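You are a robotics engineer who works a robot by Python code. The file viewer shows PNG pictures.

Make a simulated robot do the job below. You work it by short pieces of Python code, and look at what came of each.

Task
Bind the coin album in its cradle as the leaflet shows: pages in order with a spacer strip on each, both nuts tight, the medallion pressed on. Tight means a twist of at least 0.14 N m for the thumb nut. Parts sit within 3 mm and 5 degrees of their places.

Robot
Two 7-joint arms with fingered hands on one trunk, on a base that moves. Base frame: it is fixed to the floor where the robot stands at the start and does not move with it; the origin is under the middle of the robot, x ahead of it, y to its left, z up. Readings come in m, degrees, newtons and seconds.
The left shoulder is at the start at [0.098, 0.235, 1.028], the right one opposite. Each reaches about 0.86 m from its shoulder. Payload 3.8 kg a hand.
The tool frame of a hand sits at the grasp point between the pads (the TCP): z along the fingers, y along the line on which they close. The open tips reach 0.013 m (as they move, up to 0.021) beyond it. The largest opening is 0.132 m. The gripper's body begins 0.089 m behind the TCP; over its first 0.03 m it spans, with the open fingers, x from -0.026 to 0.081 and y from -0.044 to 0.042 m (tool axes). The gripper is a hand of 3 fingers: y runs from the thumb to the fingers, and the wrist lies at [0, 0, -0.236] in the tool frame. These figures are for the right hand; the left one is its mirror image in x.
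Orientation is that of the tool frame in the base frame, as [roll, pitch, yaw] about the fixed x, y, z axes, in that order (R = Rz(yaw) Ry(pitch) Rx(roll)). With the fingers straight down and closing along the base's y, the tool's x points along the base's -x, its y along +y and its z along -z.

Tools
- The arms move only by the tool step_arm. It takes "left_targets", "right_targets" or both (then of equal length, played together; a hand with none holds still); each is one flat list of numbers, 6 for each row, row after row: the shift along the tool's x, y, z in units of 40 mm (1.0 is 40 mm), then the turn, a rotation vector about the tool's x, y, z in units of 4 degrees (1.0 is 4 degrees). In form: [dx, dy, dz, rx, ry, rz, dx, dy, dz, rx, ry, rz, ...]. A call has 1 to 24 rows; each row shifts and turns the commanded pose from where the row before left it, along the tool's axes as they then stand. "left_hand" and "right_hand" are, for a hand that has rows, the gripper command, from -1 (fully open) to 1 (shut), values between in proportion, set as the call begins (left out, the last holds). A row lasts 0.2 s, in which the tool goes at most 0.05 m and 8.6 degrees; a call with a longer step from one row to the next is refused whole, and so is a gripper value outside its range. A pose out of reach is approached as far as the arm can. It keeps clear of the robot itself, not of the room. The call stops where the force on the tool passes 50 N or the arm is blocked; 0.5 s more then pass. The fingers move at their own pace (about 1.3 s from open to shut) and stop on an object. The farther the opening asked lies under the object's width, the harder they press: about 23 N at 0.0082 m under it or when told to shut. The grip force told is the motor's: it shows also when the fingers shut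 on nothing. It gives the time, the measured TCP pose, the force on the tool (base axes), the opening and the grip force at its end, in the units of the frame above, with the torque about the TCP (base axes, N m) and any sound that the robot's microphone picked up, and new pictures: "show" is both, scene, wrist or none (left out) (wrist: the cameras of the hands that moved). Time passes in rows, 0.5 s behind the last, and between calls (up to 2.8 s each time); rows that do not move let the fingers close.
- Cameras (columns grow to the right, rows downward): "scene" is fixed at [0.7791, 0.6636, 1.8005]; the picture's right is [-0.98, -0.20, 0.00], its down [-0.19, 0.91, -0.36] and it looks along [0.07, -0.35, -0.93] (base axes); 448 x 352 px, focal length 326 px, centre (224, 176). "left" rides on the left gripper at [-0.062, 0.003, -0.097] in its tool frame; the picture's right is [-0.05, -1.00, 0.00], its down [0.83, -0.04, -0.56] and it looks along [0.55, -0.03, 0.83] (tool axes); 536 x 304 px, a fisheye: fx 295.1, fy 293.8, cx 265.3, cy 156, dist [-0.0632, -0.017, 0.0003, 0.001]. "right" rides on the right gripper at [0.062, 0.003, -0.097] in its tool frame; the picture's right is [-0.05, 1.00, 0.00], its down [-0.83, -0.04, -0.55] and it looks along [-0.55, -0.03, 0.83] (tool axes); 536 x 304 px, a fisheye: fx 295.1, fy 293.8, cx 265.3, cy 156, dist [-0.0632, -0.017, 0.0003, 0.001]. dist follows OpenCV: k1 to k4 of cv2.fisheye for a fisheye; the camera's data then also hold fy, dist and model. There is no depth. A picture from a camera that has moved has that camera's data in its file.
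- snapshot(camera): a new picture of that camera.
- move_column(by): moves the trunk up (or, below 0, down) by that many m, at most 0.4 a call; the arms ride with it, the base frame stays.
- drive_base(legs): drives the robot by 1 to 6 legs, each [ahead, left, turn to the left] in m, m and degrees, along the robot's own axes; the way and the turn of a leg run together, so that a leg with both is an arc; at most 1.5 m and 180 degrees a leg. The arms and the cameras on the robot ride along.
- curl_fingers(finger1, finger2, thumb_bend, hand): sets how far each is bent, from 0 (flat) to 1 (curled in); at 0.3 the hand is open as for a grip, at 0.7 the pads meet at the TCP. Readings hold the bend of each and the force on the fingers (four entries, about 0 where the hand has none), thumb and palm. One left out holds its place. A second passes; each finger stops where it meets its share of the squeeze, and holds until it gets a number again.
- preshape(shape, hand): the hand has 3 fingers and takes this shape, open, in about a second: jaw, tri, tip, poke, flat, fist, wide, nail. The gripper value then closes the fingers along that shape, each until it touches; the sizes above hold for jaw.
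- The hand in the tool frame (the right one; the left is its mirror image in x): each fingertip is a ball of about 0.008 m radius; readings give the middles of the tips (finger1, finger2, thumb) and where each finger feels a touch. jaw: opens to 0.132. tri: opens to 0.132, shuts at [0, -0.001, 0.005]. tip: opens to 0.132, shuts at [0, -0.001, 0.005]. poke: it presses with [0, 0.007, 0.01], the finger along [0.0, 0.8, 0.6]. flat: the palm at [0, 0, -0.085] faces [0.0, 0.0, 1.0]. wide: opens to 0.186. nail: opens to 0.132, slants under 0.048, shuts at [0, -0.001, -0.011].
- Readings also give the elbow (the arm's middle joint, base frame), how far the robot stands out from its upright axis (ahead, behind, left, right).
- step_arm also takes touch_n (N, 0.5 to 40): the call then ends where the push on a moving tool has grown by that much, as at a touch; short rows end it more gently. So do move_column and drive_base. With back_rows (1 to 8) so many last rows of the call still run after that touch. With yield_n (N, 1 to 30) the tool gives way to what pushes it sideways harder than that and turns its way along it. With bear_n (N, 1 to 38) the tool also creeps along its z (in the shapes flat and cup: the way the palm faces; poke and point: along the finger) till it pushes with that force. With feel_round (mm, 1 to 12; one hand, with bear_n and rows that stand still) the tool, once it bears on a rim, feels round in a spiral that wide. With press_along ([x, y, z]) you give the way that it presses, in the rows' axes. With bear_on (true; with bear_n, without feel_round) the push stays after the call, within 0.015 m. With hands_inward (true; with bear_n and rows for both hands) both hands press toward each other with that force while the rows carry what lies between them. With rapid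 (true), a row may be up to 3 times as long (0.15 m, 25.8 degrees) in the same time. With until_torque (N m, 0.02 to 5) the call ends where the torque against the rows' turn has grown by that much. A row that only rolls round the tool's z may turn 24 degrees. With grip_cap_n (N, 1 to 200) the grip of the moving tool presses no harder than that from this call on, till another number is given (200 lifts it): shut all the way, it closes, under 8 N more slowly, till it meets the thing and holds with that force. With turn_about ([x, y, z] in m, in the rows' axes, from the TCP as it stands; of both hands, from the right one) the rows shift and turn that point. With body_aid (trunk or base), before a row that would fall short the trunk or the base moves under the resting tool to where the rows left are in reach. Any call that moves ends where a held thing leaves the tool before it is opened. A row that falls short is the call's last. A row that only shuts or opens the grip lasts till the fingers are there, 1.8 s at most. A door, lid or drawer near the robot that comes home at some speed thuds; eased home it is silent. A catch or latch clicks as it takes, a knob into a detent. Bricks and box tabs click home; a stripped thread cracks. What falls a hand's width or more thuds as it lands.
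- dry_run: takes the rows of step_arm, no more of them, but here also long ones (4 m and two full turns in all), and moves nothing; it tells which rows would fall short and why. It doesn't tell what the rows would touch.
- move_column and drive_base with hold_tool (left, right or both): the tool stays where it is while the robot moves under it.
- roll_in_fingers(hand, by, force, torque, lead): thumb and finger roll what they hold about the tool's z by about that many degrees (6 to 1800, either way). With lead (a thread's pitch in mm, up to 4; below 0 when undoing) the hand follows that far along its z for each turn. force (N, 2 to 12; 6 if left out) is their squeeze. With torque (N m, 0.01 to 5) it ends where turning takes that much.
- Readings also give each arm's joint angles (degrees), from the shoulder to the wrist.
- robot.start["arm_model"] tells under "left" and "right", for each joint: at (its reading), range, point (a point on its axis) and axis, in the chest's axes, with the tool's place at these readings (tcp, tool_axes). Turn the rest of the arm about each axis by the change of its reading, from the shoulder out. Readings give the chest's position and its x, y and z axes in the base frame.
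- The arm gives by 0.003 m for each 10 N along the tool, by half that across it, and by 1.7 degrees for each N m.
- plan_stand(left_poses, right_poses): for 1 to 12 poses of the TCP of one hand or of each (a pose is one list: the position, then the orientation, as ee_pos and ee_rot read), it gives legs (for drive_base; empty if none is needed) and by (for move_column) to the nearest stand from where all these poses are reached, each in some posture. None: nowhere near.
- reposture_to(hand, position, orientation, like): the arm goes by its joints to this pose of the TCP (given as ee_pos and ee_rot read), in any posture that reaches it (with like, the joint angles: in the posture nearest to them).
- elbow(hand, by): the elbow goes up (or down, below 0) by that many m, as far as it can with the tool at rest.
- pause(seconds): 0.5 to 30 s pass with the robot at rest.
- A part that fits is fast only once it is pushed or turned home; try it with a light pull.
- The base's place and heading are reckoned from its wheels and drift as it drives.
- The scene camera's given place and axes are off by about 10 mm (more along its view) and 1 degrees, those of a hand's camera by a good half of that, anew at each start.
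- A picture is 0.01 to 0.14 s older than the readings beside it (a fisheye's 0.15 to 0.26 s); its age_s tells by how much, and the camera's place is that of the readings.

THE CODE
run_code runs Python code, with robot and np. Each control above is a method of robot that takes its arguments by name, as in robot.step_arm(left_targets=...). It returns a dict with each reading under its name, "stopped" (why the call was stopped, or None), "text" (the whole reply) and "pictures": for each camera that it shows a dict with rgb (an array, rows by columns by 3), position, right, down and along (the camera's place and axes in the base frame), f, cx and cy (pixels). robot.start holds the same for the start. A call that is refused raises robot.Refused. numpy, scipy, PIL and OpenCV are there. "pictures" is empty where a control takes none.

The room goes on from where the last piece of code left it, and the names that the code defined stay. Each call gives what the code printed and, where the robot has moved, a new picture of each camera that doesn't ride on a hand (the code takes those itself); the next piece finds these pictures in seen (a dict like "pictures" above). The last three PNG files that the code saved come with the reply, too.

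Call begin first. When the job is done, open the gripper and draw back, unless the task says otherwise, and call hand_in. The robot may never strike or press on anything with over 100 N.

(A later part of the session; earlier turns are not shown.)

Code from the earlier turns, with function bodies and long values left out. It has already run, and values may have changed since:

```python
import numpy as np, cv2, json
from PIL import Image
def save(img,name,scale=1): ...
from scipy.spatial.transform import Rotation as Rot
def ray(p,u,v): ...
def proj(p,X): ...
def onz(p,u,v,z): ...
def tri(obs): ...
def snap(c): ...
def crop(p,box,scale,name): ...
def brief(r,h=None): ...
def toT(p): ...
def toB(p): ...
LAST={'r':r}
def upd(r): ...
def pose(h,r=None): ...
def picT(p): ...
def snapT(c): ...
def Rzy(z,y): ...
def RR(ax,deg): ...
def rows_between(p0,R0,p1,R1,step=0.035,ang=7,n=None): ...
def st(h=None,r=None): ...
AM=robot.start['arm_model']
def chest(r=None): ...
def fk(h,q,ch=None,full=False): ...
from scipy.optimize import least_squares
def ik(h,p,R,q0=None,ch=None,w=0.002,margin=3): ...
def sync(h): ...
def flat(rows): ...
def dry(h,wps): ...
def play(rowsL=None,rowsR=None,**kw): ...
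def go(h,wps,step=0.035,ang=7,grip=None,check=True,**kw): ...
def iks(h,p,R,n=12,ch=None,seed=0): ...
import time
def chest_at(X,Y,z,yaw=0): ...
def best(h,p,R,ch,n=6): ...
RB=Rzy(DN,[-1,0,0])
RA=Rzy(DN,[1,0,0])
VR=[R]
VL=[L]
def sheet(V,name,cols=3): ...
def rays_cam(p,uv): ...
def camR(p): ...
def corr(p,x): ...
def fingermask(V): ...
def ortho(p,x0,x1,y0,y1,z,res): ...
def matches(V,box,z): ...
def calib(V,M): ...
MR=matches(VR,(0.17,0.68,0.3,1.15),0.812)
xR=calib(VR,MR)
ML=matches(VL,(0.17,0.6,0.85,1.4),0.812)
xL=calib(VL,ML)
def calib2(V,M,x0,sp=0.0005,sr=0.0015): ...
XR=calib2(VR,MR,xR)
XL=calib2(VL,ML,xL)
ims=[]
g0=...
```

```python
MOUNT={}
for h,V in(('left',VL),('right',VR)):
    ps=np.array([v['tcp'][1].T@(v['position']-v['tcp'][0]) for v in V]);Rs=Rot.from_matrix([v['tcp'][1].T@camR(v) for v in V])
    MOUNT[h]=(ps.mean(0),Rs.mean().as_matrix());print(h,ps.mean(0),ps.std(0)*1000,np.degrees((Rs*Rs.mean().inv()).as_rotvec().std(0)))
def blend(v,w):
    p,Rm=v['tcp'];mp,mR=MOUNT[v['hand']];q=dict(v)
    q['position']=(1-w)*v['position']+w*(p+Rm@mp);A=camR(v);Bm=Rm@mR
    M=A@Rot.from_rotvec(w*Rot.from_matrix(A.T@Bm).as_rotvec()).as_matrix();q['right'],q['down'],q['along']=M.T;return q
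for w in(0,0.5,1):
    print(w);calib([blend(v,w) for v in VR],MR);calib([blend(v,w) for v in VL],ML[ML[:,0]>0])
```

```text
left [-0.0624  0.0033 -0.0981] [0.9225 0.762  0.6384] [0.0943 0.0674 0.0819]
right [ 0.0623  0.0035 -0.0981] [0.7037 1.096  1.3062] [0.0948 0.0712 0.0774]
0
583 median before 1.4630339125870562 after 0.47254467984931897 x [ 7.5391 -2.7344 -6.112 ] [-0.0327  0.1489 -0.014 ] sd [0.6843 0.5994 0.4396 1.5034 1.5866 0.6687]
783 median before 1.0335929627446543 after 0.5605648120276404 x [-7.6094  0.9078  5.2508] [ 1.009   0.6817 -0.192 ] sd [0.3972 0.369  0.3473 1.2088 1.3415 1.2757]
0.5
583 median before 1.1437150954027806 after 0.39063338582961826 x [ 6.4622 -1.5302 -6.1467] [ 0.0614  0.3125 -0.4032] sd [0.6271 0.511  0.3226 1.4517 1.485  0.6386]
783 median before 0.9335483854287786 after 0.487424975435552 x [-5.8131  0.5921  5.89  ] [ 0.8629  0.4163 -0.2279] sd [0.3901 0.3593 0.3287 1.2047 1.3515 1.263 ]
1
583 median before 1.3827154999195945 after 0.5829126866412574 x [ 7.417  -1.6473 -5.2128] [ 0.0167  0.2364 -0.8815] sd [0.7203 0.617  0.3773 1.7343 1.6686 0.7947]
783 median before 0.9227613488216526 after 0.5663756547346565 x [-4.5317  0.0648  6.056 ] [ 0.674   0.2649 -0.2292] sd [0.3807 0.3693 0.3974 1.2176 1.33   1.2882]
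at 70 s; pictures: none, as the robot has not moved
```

```python
VRb=[blend(v,.5) for v in VR];VLb=[blend(v,.5) for v in VL]
XR=calib2(VRb,MR,XR[:6],sp=0.0004,sr=0.001);XL=calib2(VLb,ML[ML[:,0]>0],XL[:6],sp=0.0004,sr=0.001)
CAL={'right':XR[:6].copy(),'left':XL[:6].copy()}
def fix(v):
    b=blend(v,.5);mp,mR=MOUNT[v['hand']]
    Rt=camR(b)@mR.T;q=corr(b,CAL[v['hand']]);q['tool']=(b['position']-Rt@mp,Rt);return q
def look(h,settle=True):
    if settle: upd(robot.pause(seconds=0.5))
    v=snapT(h);q=fix(v);q['raw']=v;q['tips']=np.array(LAST['r'][h+'_fingertips']);return q
def toolcam(v):
    """camera expressed in its tool frame"""
    mp,mR=MOUNT[v['hand']];q=dict(v);q['position']=mp;q['right'],q['down'],q['along']=mR.T
    return corr(q,CAL[v['hand']])
class Draw:
    def __init__(s,v,box=None,k=2.5):
        s.v=v;s.k=k;H,W=v['rgb'].shape[:2];s.box=box or (0,0,W,H);x0,y0,x1,y1=s.box
        s.im=np.ascontiguousarray(cv2.resize(v['rgb'][y0:y1,x0:x1],None,fx=k,fy=k,interpolation=cv2.INTER_CUBIC))
    def px(s,uv): return (np.asarray(uv)+0.5-np.array(s.box[:2]))*s.k-0.5
    def inv(s,x,y): return (np.array([x,y])+0.5)/s.k+np.array(s.box[:2])-0.5
    def line(s,pts,c=(255,0,0),closed=False,n=8,cam=None):
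        pts=np.array(pts,float)
        if closed: pts=np.vstack([pts,pts[:1]])
        P=np.vstack([np.linspace(a,b,n) for a,b in zip(pts[:-1],pts[1:])])
        cv2.polylines(s.im,[(s.px(proj(cam or s.v,P))*16).astype(np.int32)],False,c,1,cv2.LINE_AA,4)
    def circ(s,c,r,n=(0,0,1),col=(255,0,0),cam=None):
        n=np.array(n,float);n/=np.linalg.norm(n);a=np.cross(n,[1,0.1,0.2]);a/=np.linalg.norm(a);b=np.cross(n,a);t=np.linspace(0,2*np.pi,33)[:,None]
        s.line(np.array(c)+r*(a*np.cos(t)+b*np.sin(t)),col,n=2,cam=cam)
    def ball(s,c,r,col=(255,0,0),cam=None): s.circ(c,r,np.array(c)-(cam or s.v)['position'],col,cam)
    def dot(s,c,col=(255,0,0),cam=None): cv2.circle(s.im,tuple((s.px(proj(cam or s.v,c))*16).astype(int)),24,col,-1,cv2.LINE_AA,4)
    def save(s,name): Image.fromarray(s.im).save(name)
out=[]
for h in('left','right'):
    v=look(h);d=Draw(v,(0,70,536,220),2.5)
    for t in v['tips']: d.ball(t,0.008,cam=toolcam(v))
    out.append(d.im)
save(np.vstack(out),'a.png')
```

```text
median 0.2979837849774025 x [ 5.803  -1.5765 -5.961 ] [ 0.073   0.3977 -0.3647] sd [0.8045 0.8744 0.9676 2.0161 2.105  1.8494]
[[ 0.06  0.06  0.12 -0.02 -0.    0.01]
 [-0.34  0.06 -0.26 -0.03 -0.03 -0.  ]
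 [-0.01  0.08 -0.01 -0.02 -0.01  0.  ]
 [-0.12  0.01 -0.09 -0.02 -0.02  0.01]
 [ 0.06  0.01 -0.08  0.    0.   -0.  ]
 [-0.09  0.13  0.32  0.   -0.   -0.  ]
 [ 0.11 -0.05 -0.2   0.03  0.01 -0.  ]
 [ 0.32 -0.2  -0.03  0.03  0.04  0.  ]
 [ 0.04 -0.09  0.02  0.01  0.01 -0.01]
 [ 0.01 -0.01  0.17  0.01  0.01 -0.01]]
median 0.2951919183100621 x [-5.539  -0.1515  5.9259] [ 0.7489  0.381  -0.3097] sd [0.5442 0.7395 1.0193 1.8796 2.112  2.7066]
[[-0.   -0.   -0.   -0.   -0.    0.  ]
 [-0.    0.22 -0.13  0.   -0.02 -0.05]
 [-0.05 -0.49 -0.06  0.02 -0.01  0.04]
 [-0.14  0.23  0.03 -0.02 -0.01 -0.02]
 [-0.24  0.41 -0.08 -0.01 -0.01 -0.03]
 [-0.31 -0.12  0.4  -0.   -0.02 -0.  ]
 [-0.06 -0.14  0.41 -0.    0.01  0.03]
 [ 0.04  0.04 -0.29 -0.02 -0.02 -0.01]
 [ 0.22 -0.02 -0.09  0.04  0.02  0.  ]
 [ 0.5  -0.14 -0.16  0.01  0.05  0.04]]
at 71 s; pictures: scene, a.png
```

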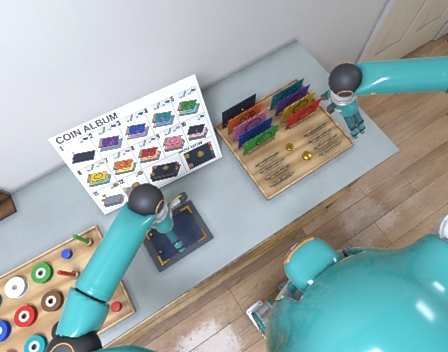

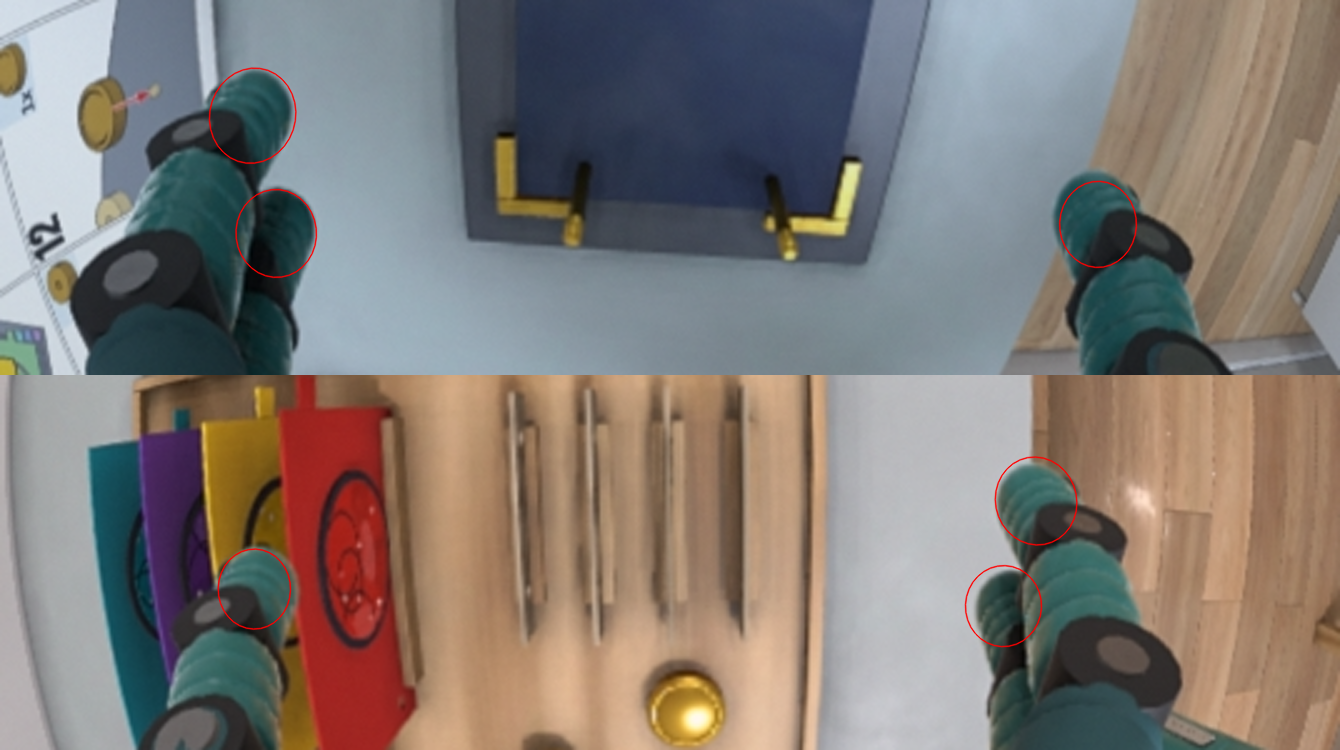

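```python
FL=[fix(v) for v in VL];FR=[fix(v) for v in VR]
dA=Draw(FL[5],(185,120,365,200),7);dB=Draw(FL[8],(170,95,380,175),6)
save(np.vstack([dA.im,dB.im]),'a.png')
dC=Draw(FL[3],(130,0,410,175),4.5);dC.save('b.png')
dD=Draw(FL[9],(195,10,380,200),5);dD.save('c.png')
```

```text
at 71 s; pictures: a.png, b.png, c.png
```

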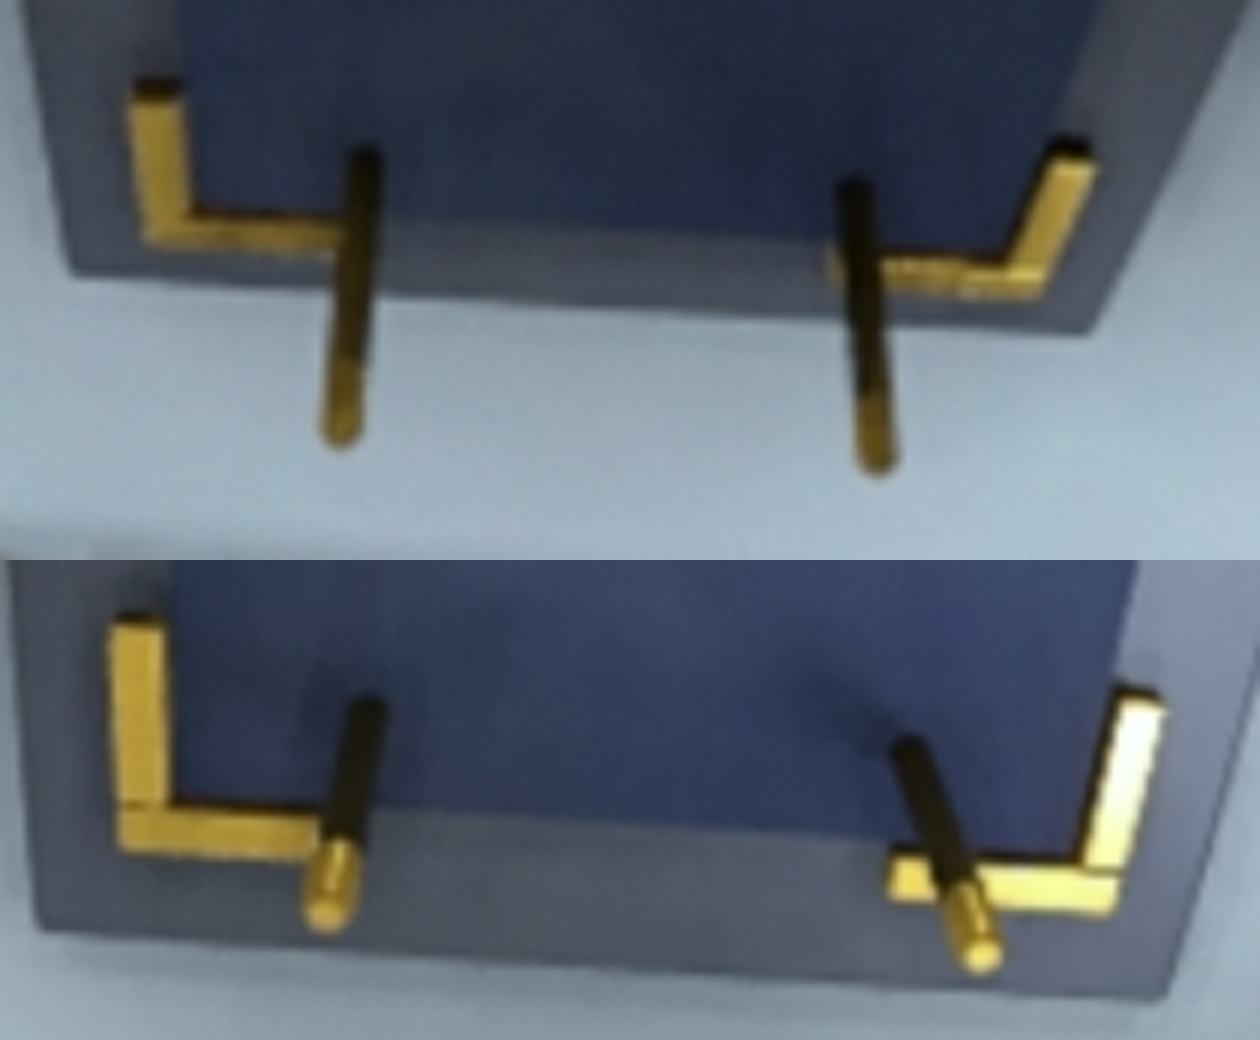

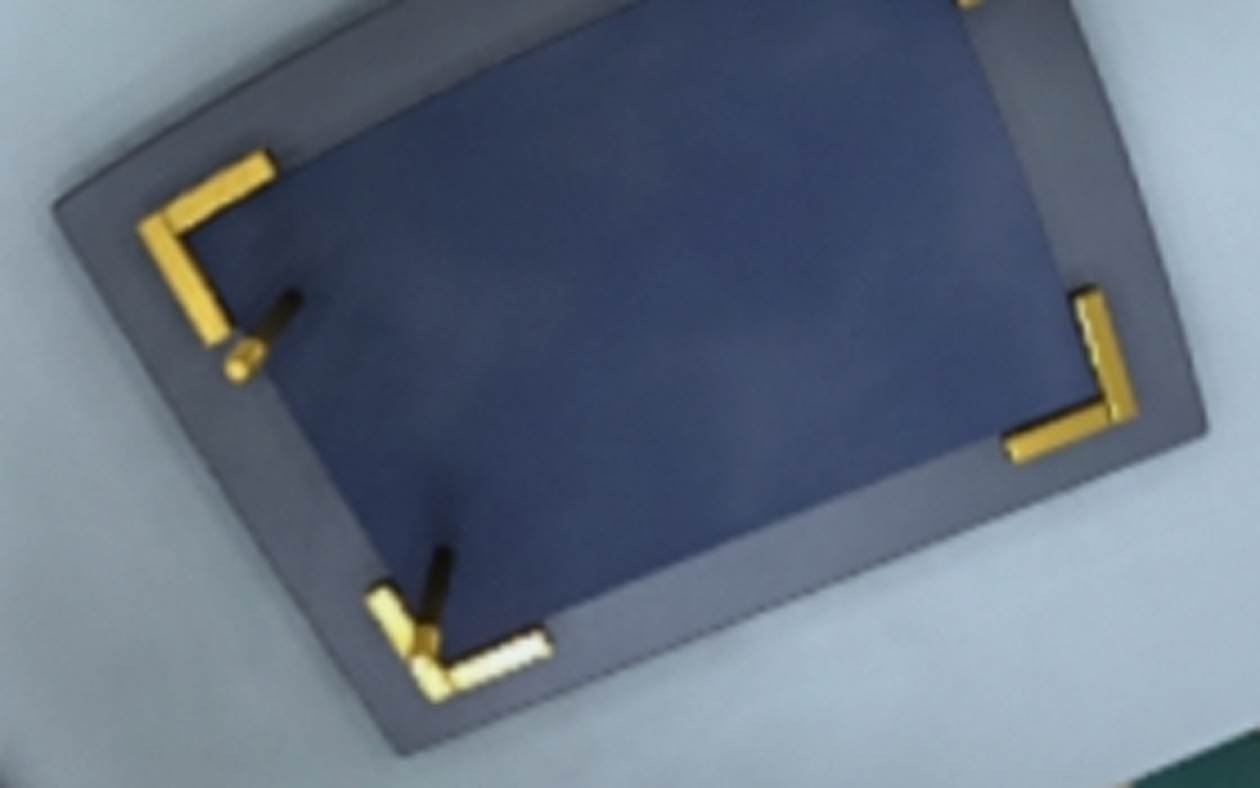

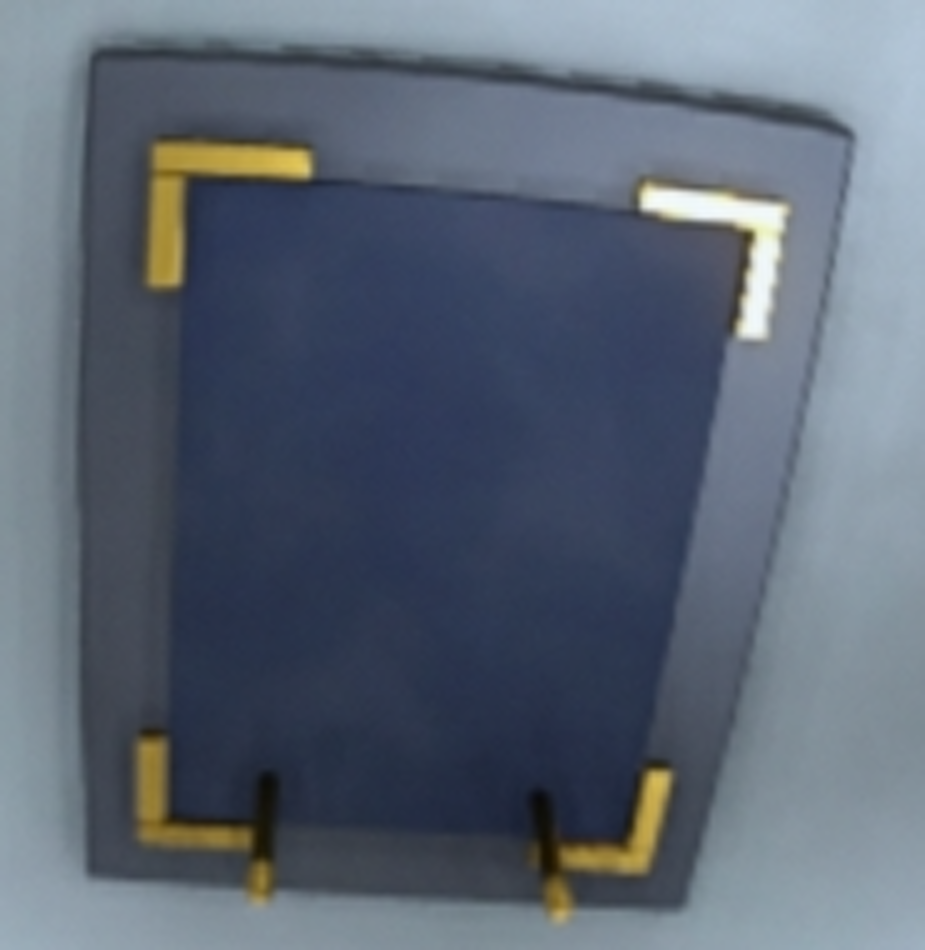

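```python
def T3(*obs):
    X,e=tri([(d.v,*d.inv(x,y)) for d,x,y in obs]);return X,np.round(np.array(e)*1000,1)
print('tip far',T3((dA,341,435),(dB,326,912-560),(dC,237,369),(dD,260,893)))
print('tip near',T3((dA,877,463),(dB,983,954-560),(dD,560,910)))
print('thr far',T3((dA,346,372),(dB,338,862-560),(dC,251,353)))
print('base far',T3((dA,365,160),(dB,371,712-560),(dC,294,299),(dD,266,782)))
print('base near',T3((dA,854,190),(dB,907,751-560),(dC,444,554),(dD,541,800)))
print('plate FL',T3((dA,72,275),(dB,38,928-560),(dC,52,208),(dD,88,875)))
print('plate NL',T3((dA,1090,335),(dB,1165,1000-560),(dC,402,758),(dD,686,908)))
print('plate NR',T3((dC,1208,432),(dD,853,135)))
print('br FL out',T3((dA,146,243),(dB,119,852-560),(dC,137,227),(dD,139,840)))
print('br NL out',T3((dA,1040,298),(dB,1113,914-560),(dC,436,703),(dD,646,873)))
print('br NR out',T3((dC,1138,414),(dD,790,203)))
print('br FL in',T3((dB,168,808-560),(dC,178,236),(dD,167,825)))
dE=Draw(FR[2],(150,75,440,304),4.5);dE.save('a.png')
dF=Draw(FR[9],(20,30,340,304),3.8);dF.save('b.png')
dG=Draw(FR[7],(130,0,420,260),4);dG.save('c.png')
```

```text
tip far (array([0.3769, 1.1055, 0.8515]), array([0.5, 0.4, 0.1, 0.5]))
tip near (array([0.3169, 1.1074, 0.8511]), array([0.5, 0.3, 0.6]))
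thr far (array([0.3767, 1.1054, 0.8434]), array([0.3, 0.3, 0.2]))
base far (array([0.3771, 1.1046, 0.8132]), array([0.5, 0.3, 0.4, 0.9]))
base near (array([0.3174, 1.1066, 0.8125]), array([0.7, 0.5, 0.5, 0.7]))
plate FL (array([0.4187, 1.1377, 0.8085]), array([0.5, 0.2, 0.3, 0.5]))
plate NL (array([0.2763, 1.1422, 0.807 ]), array([0.4, 0.3, 0.3, 0.4]))
plate NR (array([0.2736, 0.9547, 0.8099]), array([0.1, 0.1]))
br FL out (array([0.4057, 1.1227, 0.8137]), array([0.3, 0.6, 0.5, 0.4]))
br NL out (array([0.2896, 1.125 , 0.8144]), array([1. , 0.4, 0.4, 0.9]))
br NR out (array([0.2855, 0.9695, 0.8134]), array([0.2, 0.2]))
br FL in (array([0.3993, 1.1157, 0.8165]), array([0.1, 0.2, 0.1]))
at 71 s; pictures: a.png, b.png, c.png
```

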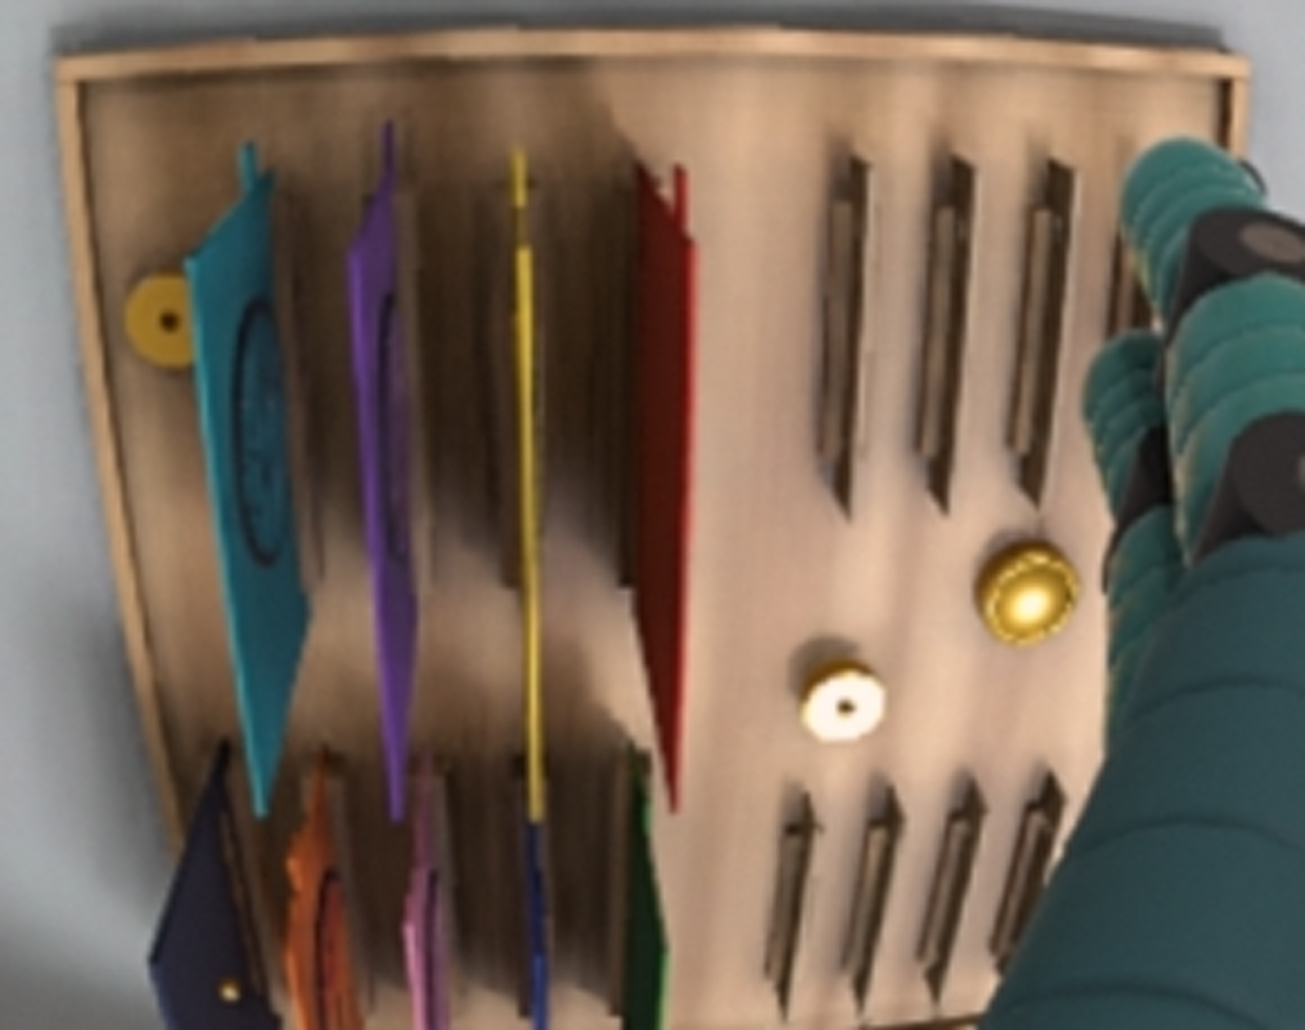

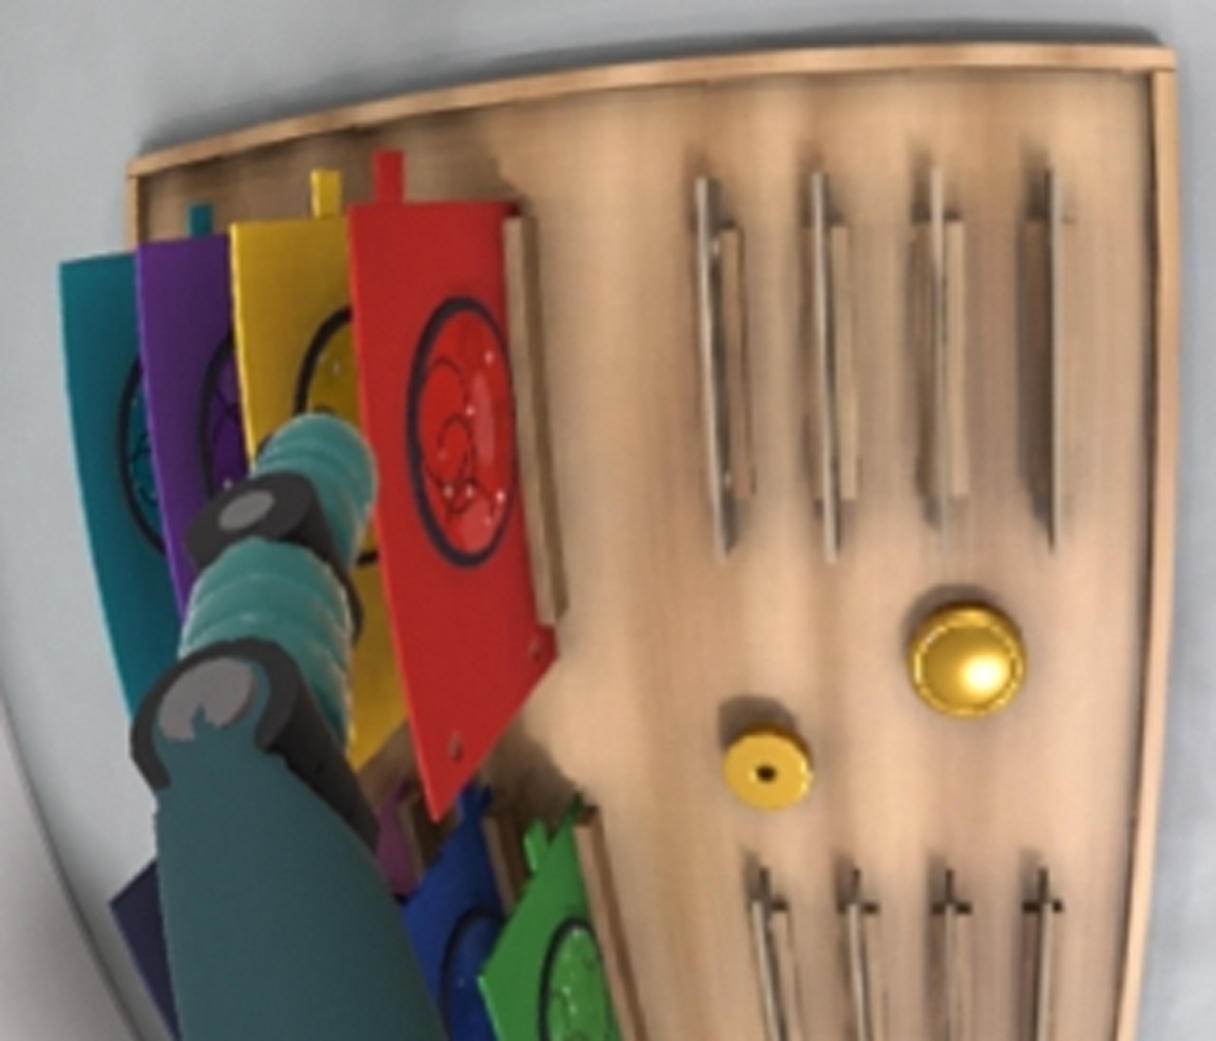

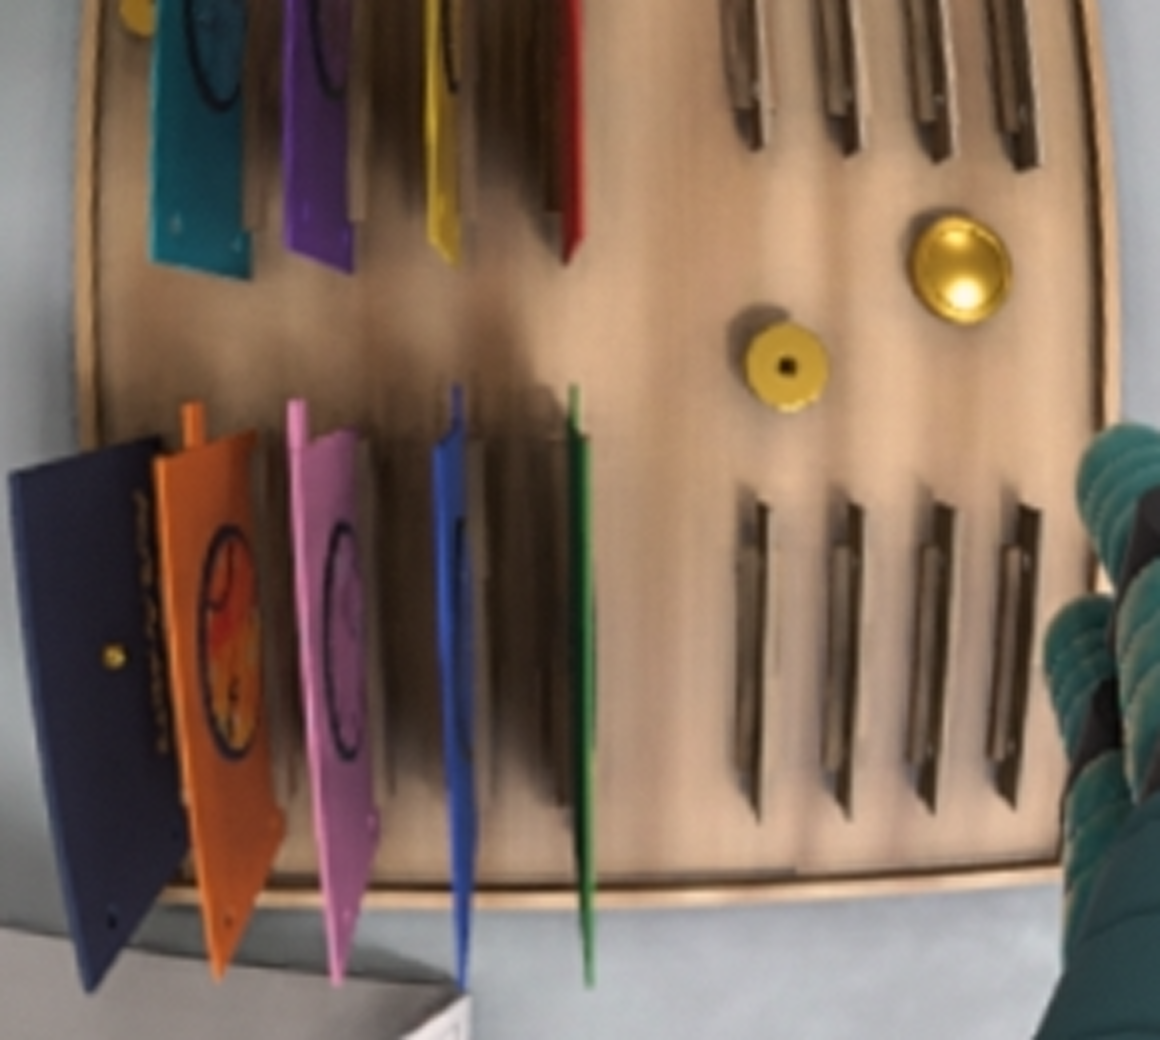

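```python
print('red TR',T3((dE,691,241),(dF,349,206)))
print('red TL',T3((dE,675,812),(dF,436,821)))
print('yel TR',T3((dE,524,247),(dF,233,224)))
print('pur TR',T3((dE,354,256),(dF,139,245)))
print('teal TR',T3((dE,190,262),(dF,61,264)))
print('teal TL',T3((dE,262,817),(dG,154,260)))
print('pur TL',T3((dE,398,822),(dG,289,247)))
print('yel TL',T3((dE,536,821),(dG,431,240)))
print('red TL',T3((dF,436,821),(dG,579,238)))
print('red BL',T3((dF,556,660),(dG,568,265)))
print('red BR',T3((dF,515,203),(dE,641,164)))
print('cover TR',T3((dE,152,960),(dG,14,474),(dF,110,903)))
print('green TR',T3((dF,481,980),(dG,588,435)))
print('nut1',T3((dE,845,707),(dF,767,773),(dG,787,366)))
print('med',T3((dE,1028,596),(dF,967,662),(dG,961,270)))
print('strip R1 top right',T3((dE,868,165),(dF,702,178)))
print('strip R1 top left',T3((dE,849,519),(dF,722,560),(dG,769,146)))
print('strip R2 top right',T3((dE,974,167),(dF,818,172)))
print('strip R2 top left',T3((dE,946,515),(dF,832,562),(dG,866,148)))
print('strip R3 top right',T3((dE,1076,170),(dF,936,168)))
print('strip R4 top left',T3((dF,1053,550),(dG,1042,166)))
print('tray cNR',T3((dE,1250,60),(dF,1175,45)))
print('tray cFR',T3((dE,55,58),(dF,128,163)))
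print('stud',T3((dE,229,992),(dG,114,657)))
dH=Draw(FR[5],(0,60,330,280),4);dH.save('a.png')
dI=Draw(FR[1],(150,0,430,285),3.8);dI.save('b.png')
```

```text
red TR (array([0.4331, 0.4188, 0.9008]), array([0.7, 0.7]))
red TL (array([0.4351, 0.5482, 0.9012]), array([0.7, 0.7]))
yel TR (array([0.4633, 0.4182, 0.9017]), array([0.3, 0.3]))
pur TR (array([0.4942, 0.4183, 0.9011]), array([0.1, 0.1]))
teal TR (array([0.5255, 0.4178, 0.9006]), array([0.1, 0.1]))
teal TL (array([0.5283, 0.5471, 0.9007]), array([0.3, 0.3]))
pur TL (array([0.4972, 0.5477, 0.9013]), array([0.4, 0.4]))
yel TL (array([0.4666, 0.5486, 0.9008]), array([0.6, 0.6]))
red TL (array([0.4363, 0.5497, 0.8999]), array([0.1, 0.1]))
red BL (array([0.4376, 0.5487, 0.8079]), array([0.1, 0.1]))
red BR (array([0.4344, 0.4196, 0.8097]), array([0.1, 0.1]))
cover TR (array([0.5632, 0.591 , 0.9078]), array([0.8, 0.5, 0.6]))
green TR (array([0.4356, 0.592 , 0.9035]), array([0.8, 0.8]))
nut1 (array([0.3766, 0.5793, 0.817 ]), array([0.6, 0.3, 0.4]))
med (array([0.3202, 0.5496, 0.8108]), array([0.4, 0.1, 0.3]))
strip R1 top right (array([0.3794, 0.4188, 0.8228]), array([0., 0.]))
strip R1 top left (array([0.3808, 0.5151, 0.8217]), array([0.5, 0.8, 0.7]))
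strip R2 top right (array([0.3512, 0.4195, 0.8225]), array([0., 0.]))
strip R2 top left (array([0.3528, 0.5154, 0.823 ]), array([0.8, 0.7, 0.7]))
strip R3 top right (array([0.3231, 0.4199, 0.8243]), array([0.1, 0.1]))
strip R4 top left (array([0.2969, 0.516 , 0.8222]), array([1.2, 1.2]))
tray cNR (array([0.263 , 0.3892, 0.8144]), array([0.5, 0.5]))
tray cFR (array([0.5826, 0.3831, 0.8108]), array([0.4, 0.4]))
stud (array([0.5602, 0.645 , 0.8659]), array([0.4, 0.4]))
at 71 s; pictures: a.png, b.png
```

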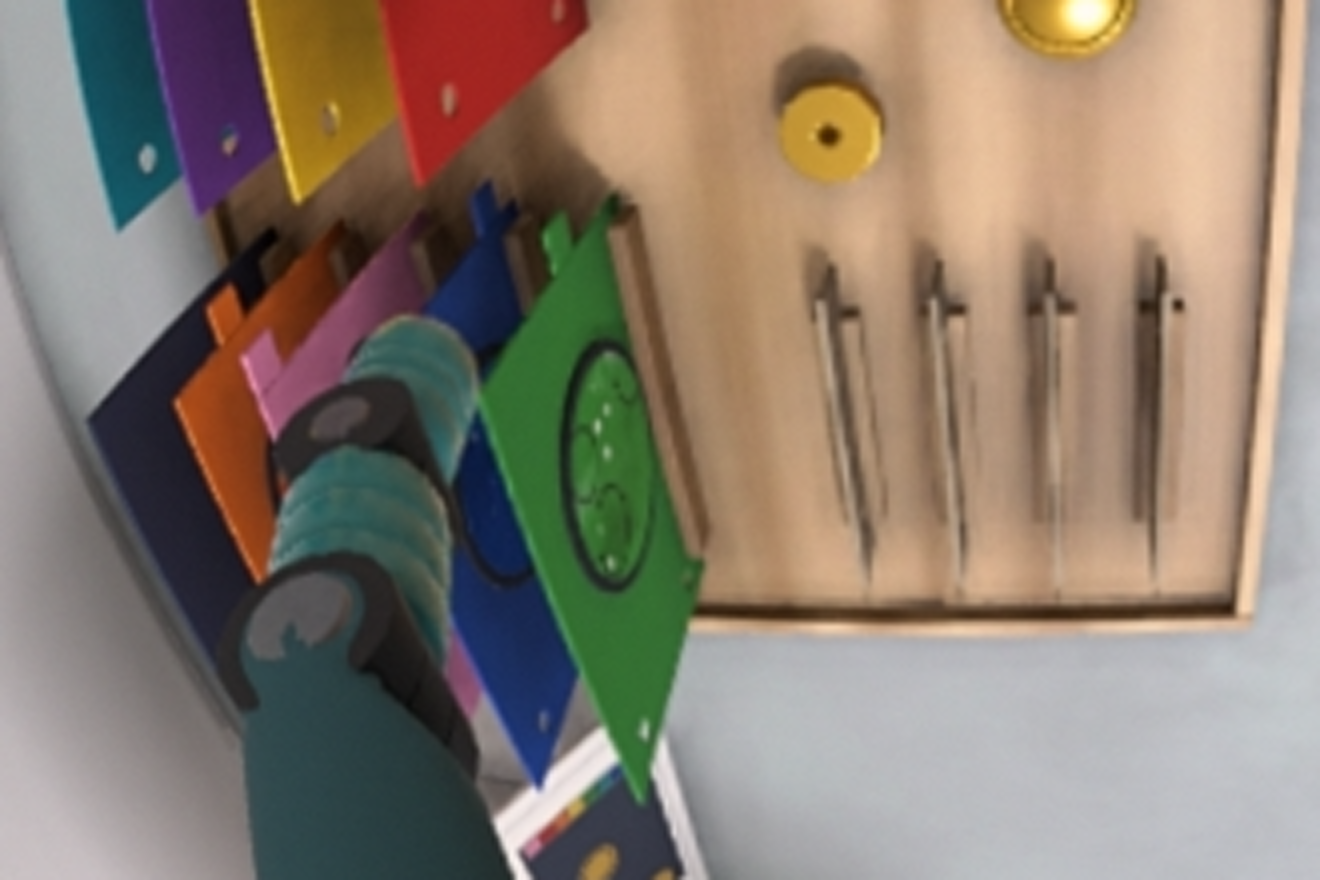

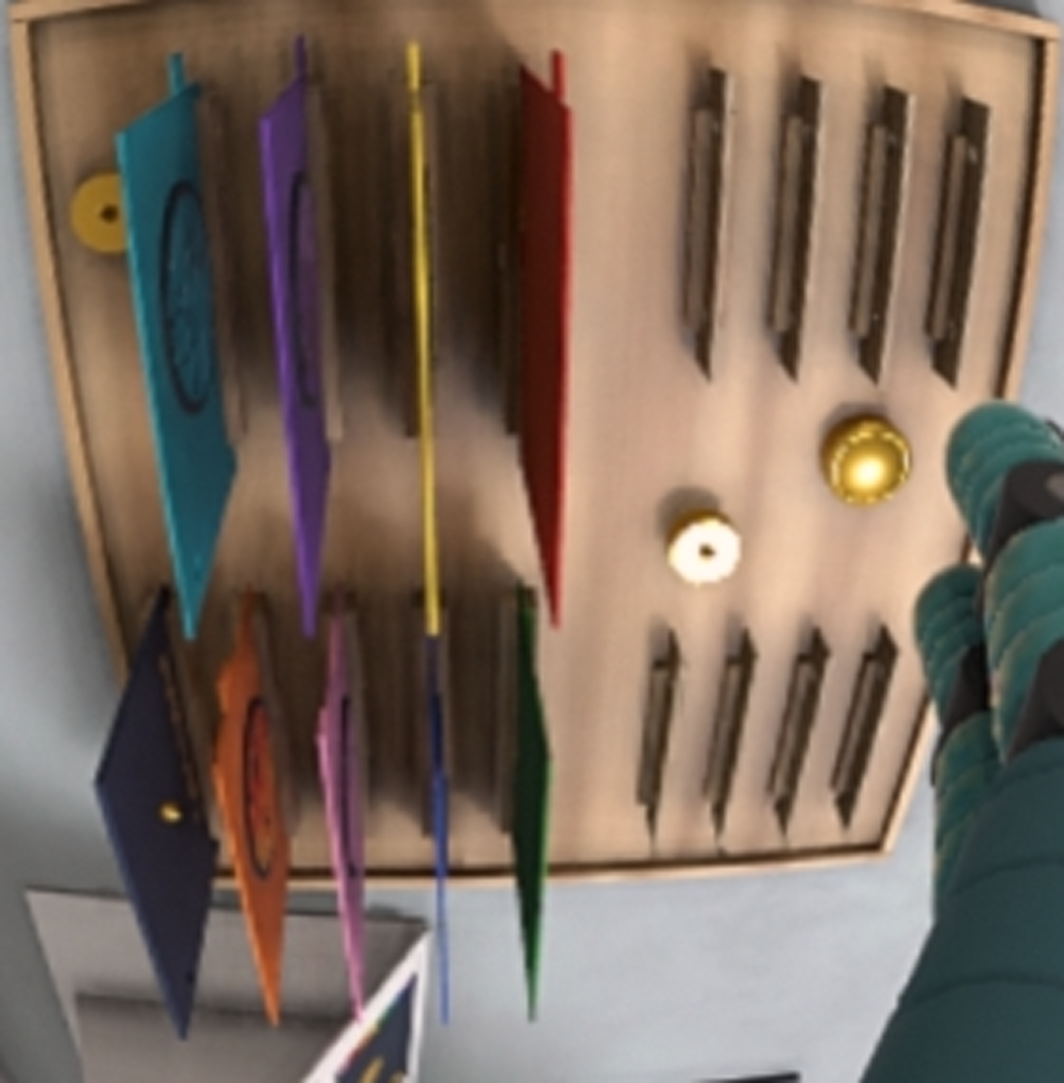

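```python
print('green TR',T3((dH,481,384),(dG,588,435),(dF,481,980)))
print('green TL',T3((dH,640,802),(dG,590,986),(dI,532,1022)))
print('blue TL',T3((dH,540,787),(dI,446,1024)))
print('blue TR',onz(dG.v,*dG.inv(440,452),0.901))
print('pink TL',onz(dG.v,*dG.inv(336,984),0.901),'pink tab',T3((dG,295,402),(dH,243,357)))
print('or TR',T3((dH,176,402),(dG,160,460)),'TL',T3((dG,218,980),(dI,276,1025)))
print('cover TR',T3((dH,90,420),(dG,14,474),(dI,97,782)),'TL',T3((dG,90,993),(dI,184,1038)))
print('green hole',T3((dH,644,730),(dH,644,730.01)) if 0 else '')
print('nut2',T3((dE,170,321),(dI,109,214)),onz(dE.v,*dE.inv(170,321),0.817),onz(dI.v,*dI.inv(109,214),0.817))
for nm,a,b in[('L1',(773,505),(760,825)),('L2',(866,507),(849,821)),('L3',(956,508),(933,815)),('L4',(1042,511),(1015,812))]:
    print(nm,onz(dG.v,*dG.inv(*a),0.823),onz(dG.v,*dG.inv(*b),0.823))
for nm,a,b in[('L1',(822,300),(868,595)),('L2',(935,297),(962,598)),('L3',(1051,294),(1059,598)),('L4',(1167,294),(1156,595))]:
    print(nm,onz(dH.v,*dH.inv(*a),0.823),onz(dH.v,*dH.inv(*b),0.823))
def Rright_page(Rp): v,u,n=Rp.T; return Rzy(-v,n)
def Rleft_page(Rp): v,u,n=Rp.T; return Rzy(-n,v)
def Rleft_strip(Rp): v,u,n=Rp.T; return np.column_stack([v,np.cross(-n,v),-n])  # camera (-x) away from the right hand
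RRACK=np.column_stack([[0,0,1],[0,1,0],[-1,0,0]]).astype(float)
def margin(h,q): rg=np.array(AM[h]['range']);return np.minimum(q-rg[:,0],rg[:,1]-q).min()
qR0=np.array([90,75,-80,100,-90,90,40.]);qL0=np.array([75,62,-60,105,-92,91,-120.])
t0=time.time()
for yaw in(-30,-60,-90):
  for tilt in(30,45,60):
    Rp=RR([0,0,1],yaw)@RR([0,1,0],tilt)@RRACK;c=np.array([0.33,0.83,1.02]);v,u,n=Rp.T
    a=ik('right',c+0.04*v-0.03*u,Rright_page(Rp),qR0);b=ik('left',c+0.02*u,Rleft_page(Rp),qL0);s_=ik('left',c+0.035*v-0.03*u,Rleft_strip(Rp),qL0)
    print(yaw,tilt,'R',a[0].round(0),round(a[2],1),'L',b[0].round(0),round(b[2],1),'Ls',s_[0].round(0),round(s_[2],1))
```

```text
green TR (array([0.4355, 0.592 , 0.9019]), array([1.4, 0.8, 1.5]))
green TL (array([0.439 , 0.7227, 0.9007]), array([0.4, 0.5, 0.9]))
blue TL (array([0.4692, 0.7204, 0.9007]), array([0., 0.]))
blue TR [0.4673 0.594  0.901 ]
pink TL [0.5016 0.7213 0.901 ] pink tab (array([0.4979, 0.5813, 0.9014]), array([0.2, 0.2]))
or TR (array([0.5295, 0.5917, 0.9013]), array([0., 0.])) TL (array([0.5315, 0.721 , 0.9006]), array([0.9, 0.9]))
cover TR (array([0.563 , 0.5913, 0.9077]), array([0.4, 0.5, 0.9])) TL (array([0.5661, 0.7238, 0.9061]), array([0.9, 0.9]))
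green hole 
nut2 (array([0.5569, 0.4541, 0.8139]), array([0.2, 0.2])) [0.5561 0.4533 0.817 ] [0.5557 0.4534 0.817 ]
L1 [0.3829 0.6186 0.823 ] [0.3858 0.7157 0.823 ]
L2 [0.3555 0.6197 0.823 ] [0.3578 0.7162 0.823 ]
L3 [0.3276 0.6204 0.823 ] [0.3302 0.7163 0.823 ]
L4 [0.2992 0.6215 0.823 ] [0.3015 0.7178 0.823 ]
L1 [0.3829 0.6202 0.823 ] [0.3852 0.7197 0.823 ]
L2 [0.3548 0.6209 0.823 ] [0.3574 0.7215 0.823 ]
L3 [0.3267 0.6214 0.823 ] [0.329  0.7225 0.823 ]
L4 [0.2987 0.6226 0.823 ] [0.3007 0.7228 0.823 ]
-30 30 R [101.  42. -74.  77. -52.  94.  88.] 0.0 L [  55.   43.  -49.  141. -161.   84. -121.] 0.0 Ls [ 103.   47.  -89.  139. -154.   76. -169.] 0.0
-30 45 R [ 95.  38. -71.  62. -45. 102.  80.] 0.0 L [  78.   50.  -60.  135. -135.   82. -110.] 0.0 Ls [ 125.   46. -103.  130. -129.   56. -169.] 0.0
-30 60 R [ 92.  31. -73.  45. -35. 112.  73.] 0.0 L [  85.   47.  -60.  124. -115.   86. -117.] 0.0 Ls [ 163.   18. -144.  118.  -98.    3. -169.] 2.1
-60 30 R [101.  55. -77.  97. -53.  73. 119.] 0.0 L [  60.   61.  -52.  129. -124.   40. -153.] 0.0 Ls [ 125.   59. -115.  135. -161.   26. -169.] 6.2
-60 45 R [ 92.  57. -74.  93. -42.  71. 107.] 0.0 L [  71.   58.  -53.  125. -111.   57. -156.] 0.0 Ls [ 140.   49. -128.  128. -152.   13. -169.] 0.0
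-60 60 R [ 83.  57. -71.  87. -31.  73.  95.] 0.0 L [  81.   51.  -56.  117. -101.   73. -158.] 0.0 Ls [ 157.   29. -143.  117. -151.   -9. -152.] 0.0
-90 30 R [103.  62. -79. 115. -67.  56. 161.] 0.0 L [ 117.   58. -125.  106. -153.  -29. -118.] 0.0 Ls [ 74.  63. -61. 119. -64.  36.  56.] 0.0
-90 45 R [ 96.  70. -81. 119. -58.  41. 145.] 0.0 L [ 134.   48. -139.  106. -153.  -29. -108.] 0.0 Ls [ 77.  55. -54. 117. -80.  57.  74.] 0.0
-90 60 R [ 81.  73. -74. 119. -43.  32. 123.] 0.0 L [ 128.   54. -117.  120.  -90.   23. -169.] 16.9 Ls [ 85.  47. -57. 112. -84.  72.  82.] 0.0
at 71 s; pictures: none, as the robot has not moved
```

```python
def gv(w): return float(np.clip(1-w/0.066,-1,1))
def grip(h,w=None,n=3,**kw):
    g=1.0 if w is None else gv(w)
    return upd(robot.step_arm(**{h+'_targets':[0.]*6*n,h+'_hand':g},**kw))
go('right',[([0.33,0.50,0.97],RB)])
out=[]
for shp in('jaw','tip','tri','nail'):
    upd(robot.preshape(shape=shp,hand='right'))
    r=grip('right',0.014,n=6);v=look('right');print(shp,r['right_width'],r['right_bend'],v['tips'].tolist())
    d=Draw(v,(120,60,430,304),2.1)
    for t in v['tips']: d.ball(t,0.008,cam=toolcam(v))
    out.append(d.im)
save(np.vstack([np.hstack(out[:2]),np.hstack(out[2:])]),'a.png')
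```

```text
jaw 0.0138 [0.66, 0.66, 0.66] [[0.0122, 0.0148, 0.0055], [-0.0118, 0.0158, 0.0054], [0.0001, -0.0151, 0.004]]
tip 0.014 [0.66, 0.66, 0.66] [[0.0117, 0.0144, 0.0049], [-0.0118, 0.0155, 0.0049], [-0.0007, -0.0161, 0.0046]]
tri 0.0142 [0.66, 0.66, 0.66] [[0.0121, 0.0134, 0.0054], [-0.0117, 0.0142, 0.0055], [-0.0005, -0.0154, 0.0045]]
nail 0.0136 [0.71, 0.71, 0.56] [[0.012, 0.0148, -0.0113], [-0.013, 0.0145, -0.0112], [-0.0004, -0.0164, -0.0122]]
at 92 s; pictures: scene, a.png
```

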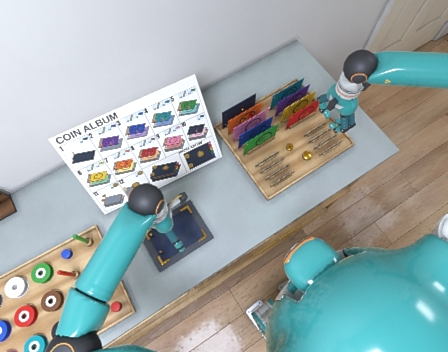

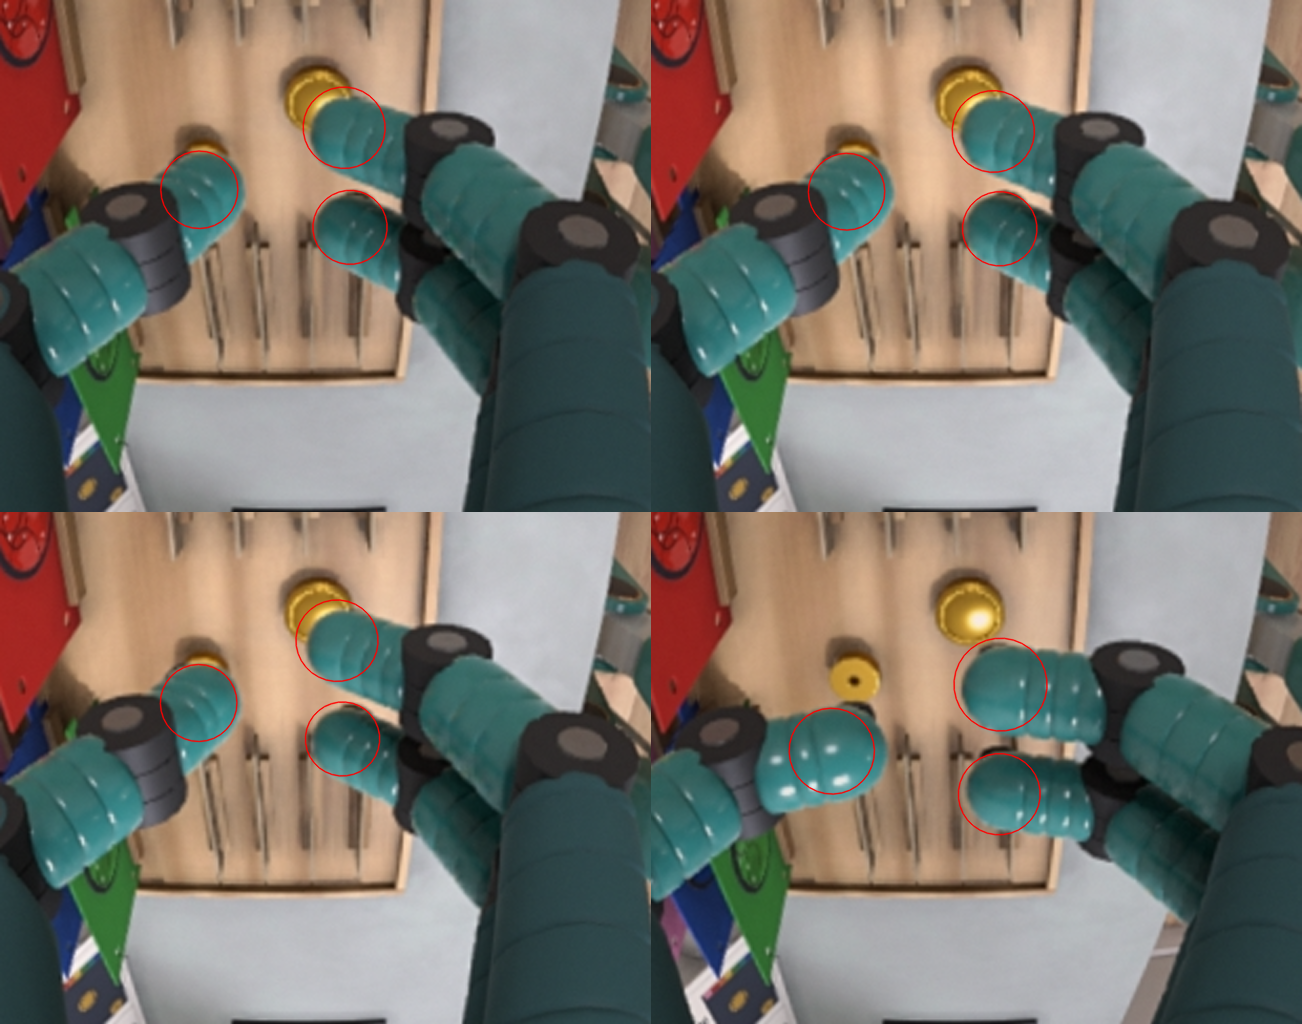

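```python
upd(robot.preshape(shape='jaw',hand='right'));grip('right',0.010,n=6)
go('right',[([0.33,0.60,1.03],RB),([0.33,0.74,1.03],RR([0,0,1],0)@RB)])
# left camera looks to the right (-Y), at the right hand
mp,mR=MOUNT['left']
def tool_for_cam(h,campos,target,up):
    mp,mR=MOUNT[h];a=np.array(target,float)-campos;a/=np.linalg.norm(a);dn=-np.array(up,float);dn-=a*(dn@a);dn/=np.linalg.norm(dn)
    M=np.column_stack([np.cross(dn,a),dn,a]);Rt=M@mR.T;return np.array(campos)-Rt@mp,Rt
for up in([0,0,1],[0,0,-1],[1,0,0],[-1,0,0]):
    p,Rt=tool_for_cam('left',np.array([0.33,0.96,1.05]),[0.33,0.74,1.04],up)
    print(up,p,Rt[:,2],ik('left',p,Rt))
    print(dry('left',[([0.35,1.05,1.02],RA),(p,Rt)]).split('\n')[0])
```

```text
[0, 0, 1] [0.33   0.8437 1.0472] [ 0.0005 -0.8563  0.5165] (array([  25.6725,   -3.5438,    8.6086,   90.5253,  -65.0792,   82.8237, -169.    ]), np.float64(5.441469489904006e-07), np.float64(0.0013162569059316448))
every row is in reach
[0, 0, -1] [0.33   0.8439 1.0423] [-0.0005 -0.8059 -0.5921] (array([ 84.9541,  66.9906, -72.7213, 112.2468, -53.3795,  38.9716,  42.6977]), np.float64(8.767840747181053e-06), np.float64(0.0006900444979810268))
every row is in reach
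[1, 0, 0] [0.3324 0.8438 1.0447] [ 0.5549 -0.831  -0.0383] (array([ 52.6973,  66.0596, -63.8321, 133.4646, -31.8909, -21.8536, -85.5924]), np.float64(3.7887700286260654e-07), np.float64(0.0010512124471655018))
every row is in reach
[-1, 0, 0] [0.3276 0.8438 1.0447] [-0.5549 -0.8311 -0.0373] (array([  95.0492,   45.2422, -108.5788,   70.458 , -161.    ,  -84.4765, -122.8272]), np.float64(6.160977058639227e-07), np.float64(0.001320987384200729))
left hand would fall short: row 6, 7, 8, 9, 10 (row 6: joint 7 at its end (1 is at the shoulder); short by 0.009 m and 7.0 degrees; another posture of the arm reaches the last pose; with body_aid the robot looks for a place from which the rows are in reach)
at 99 s; pictures: scene
```

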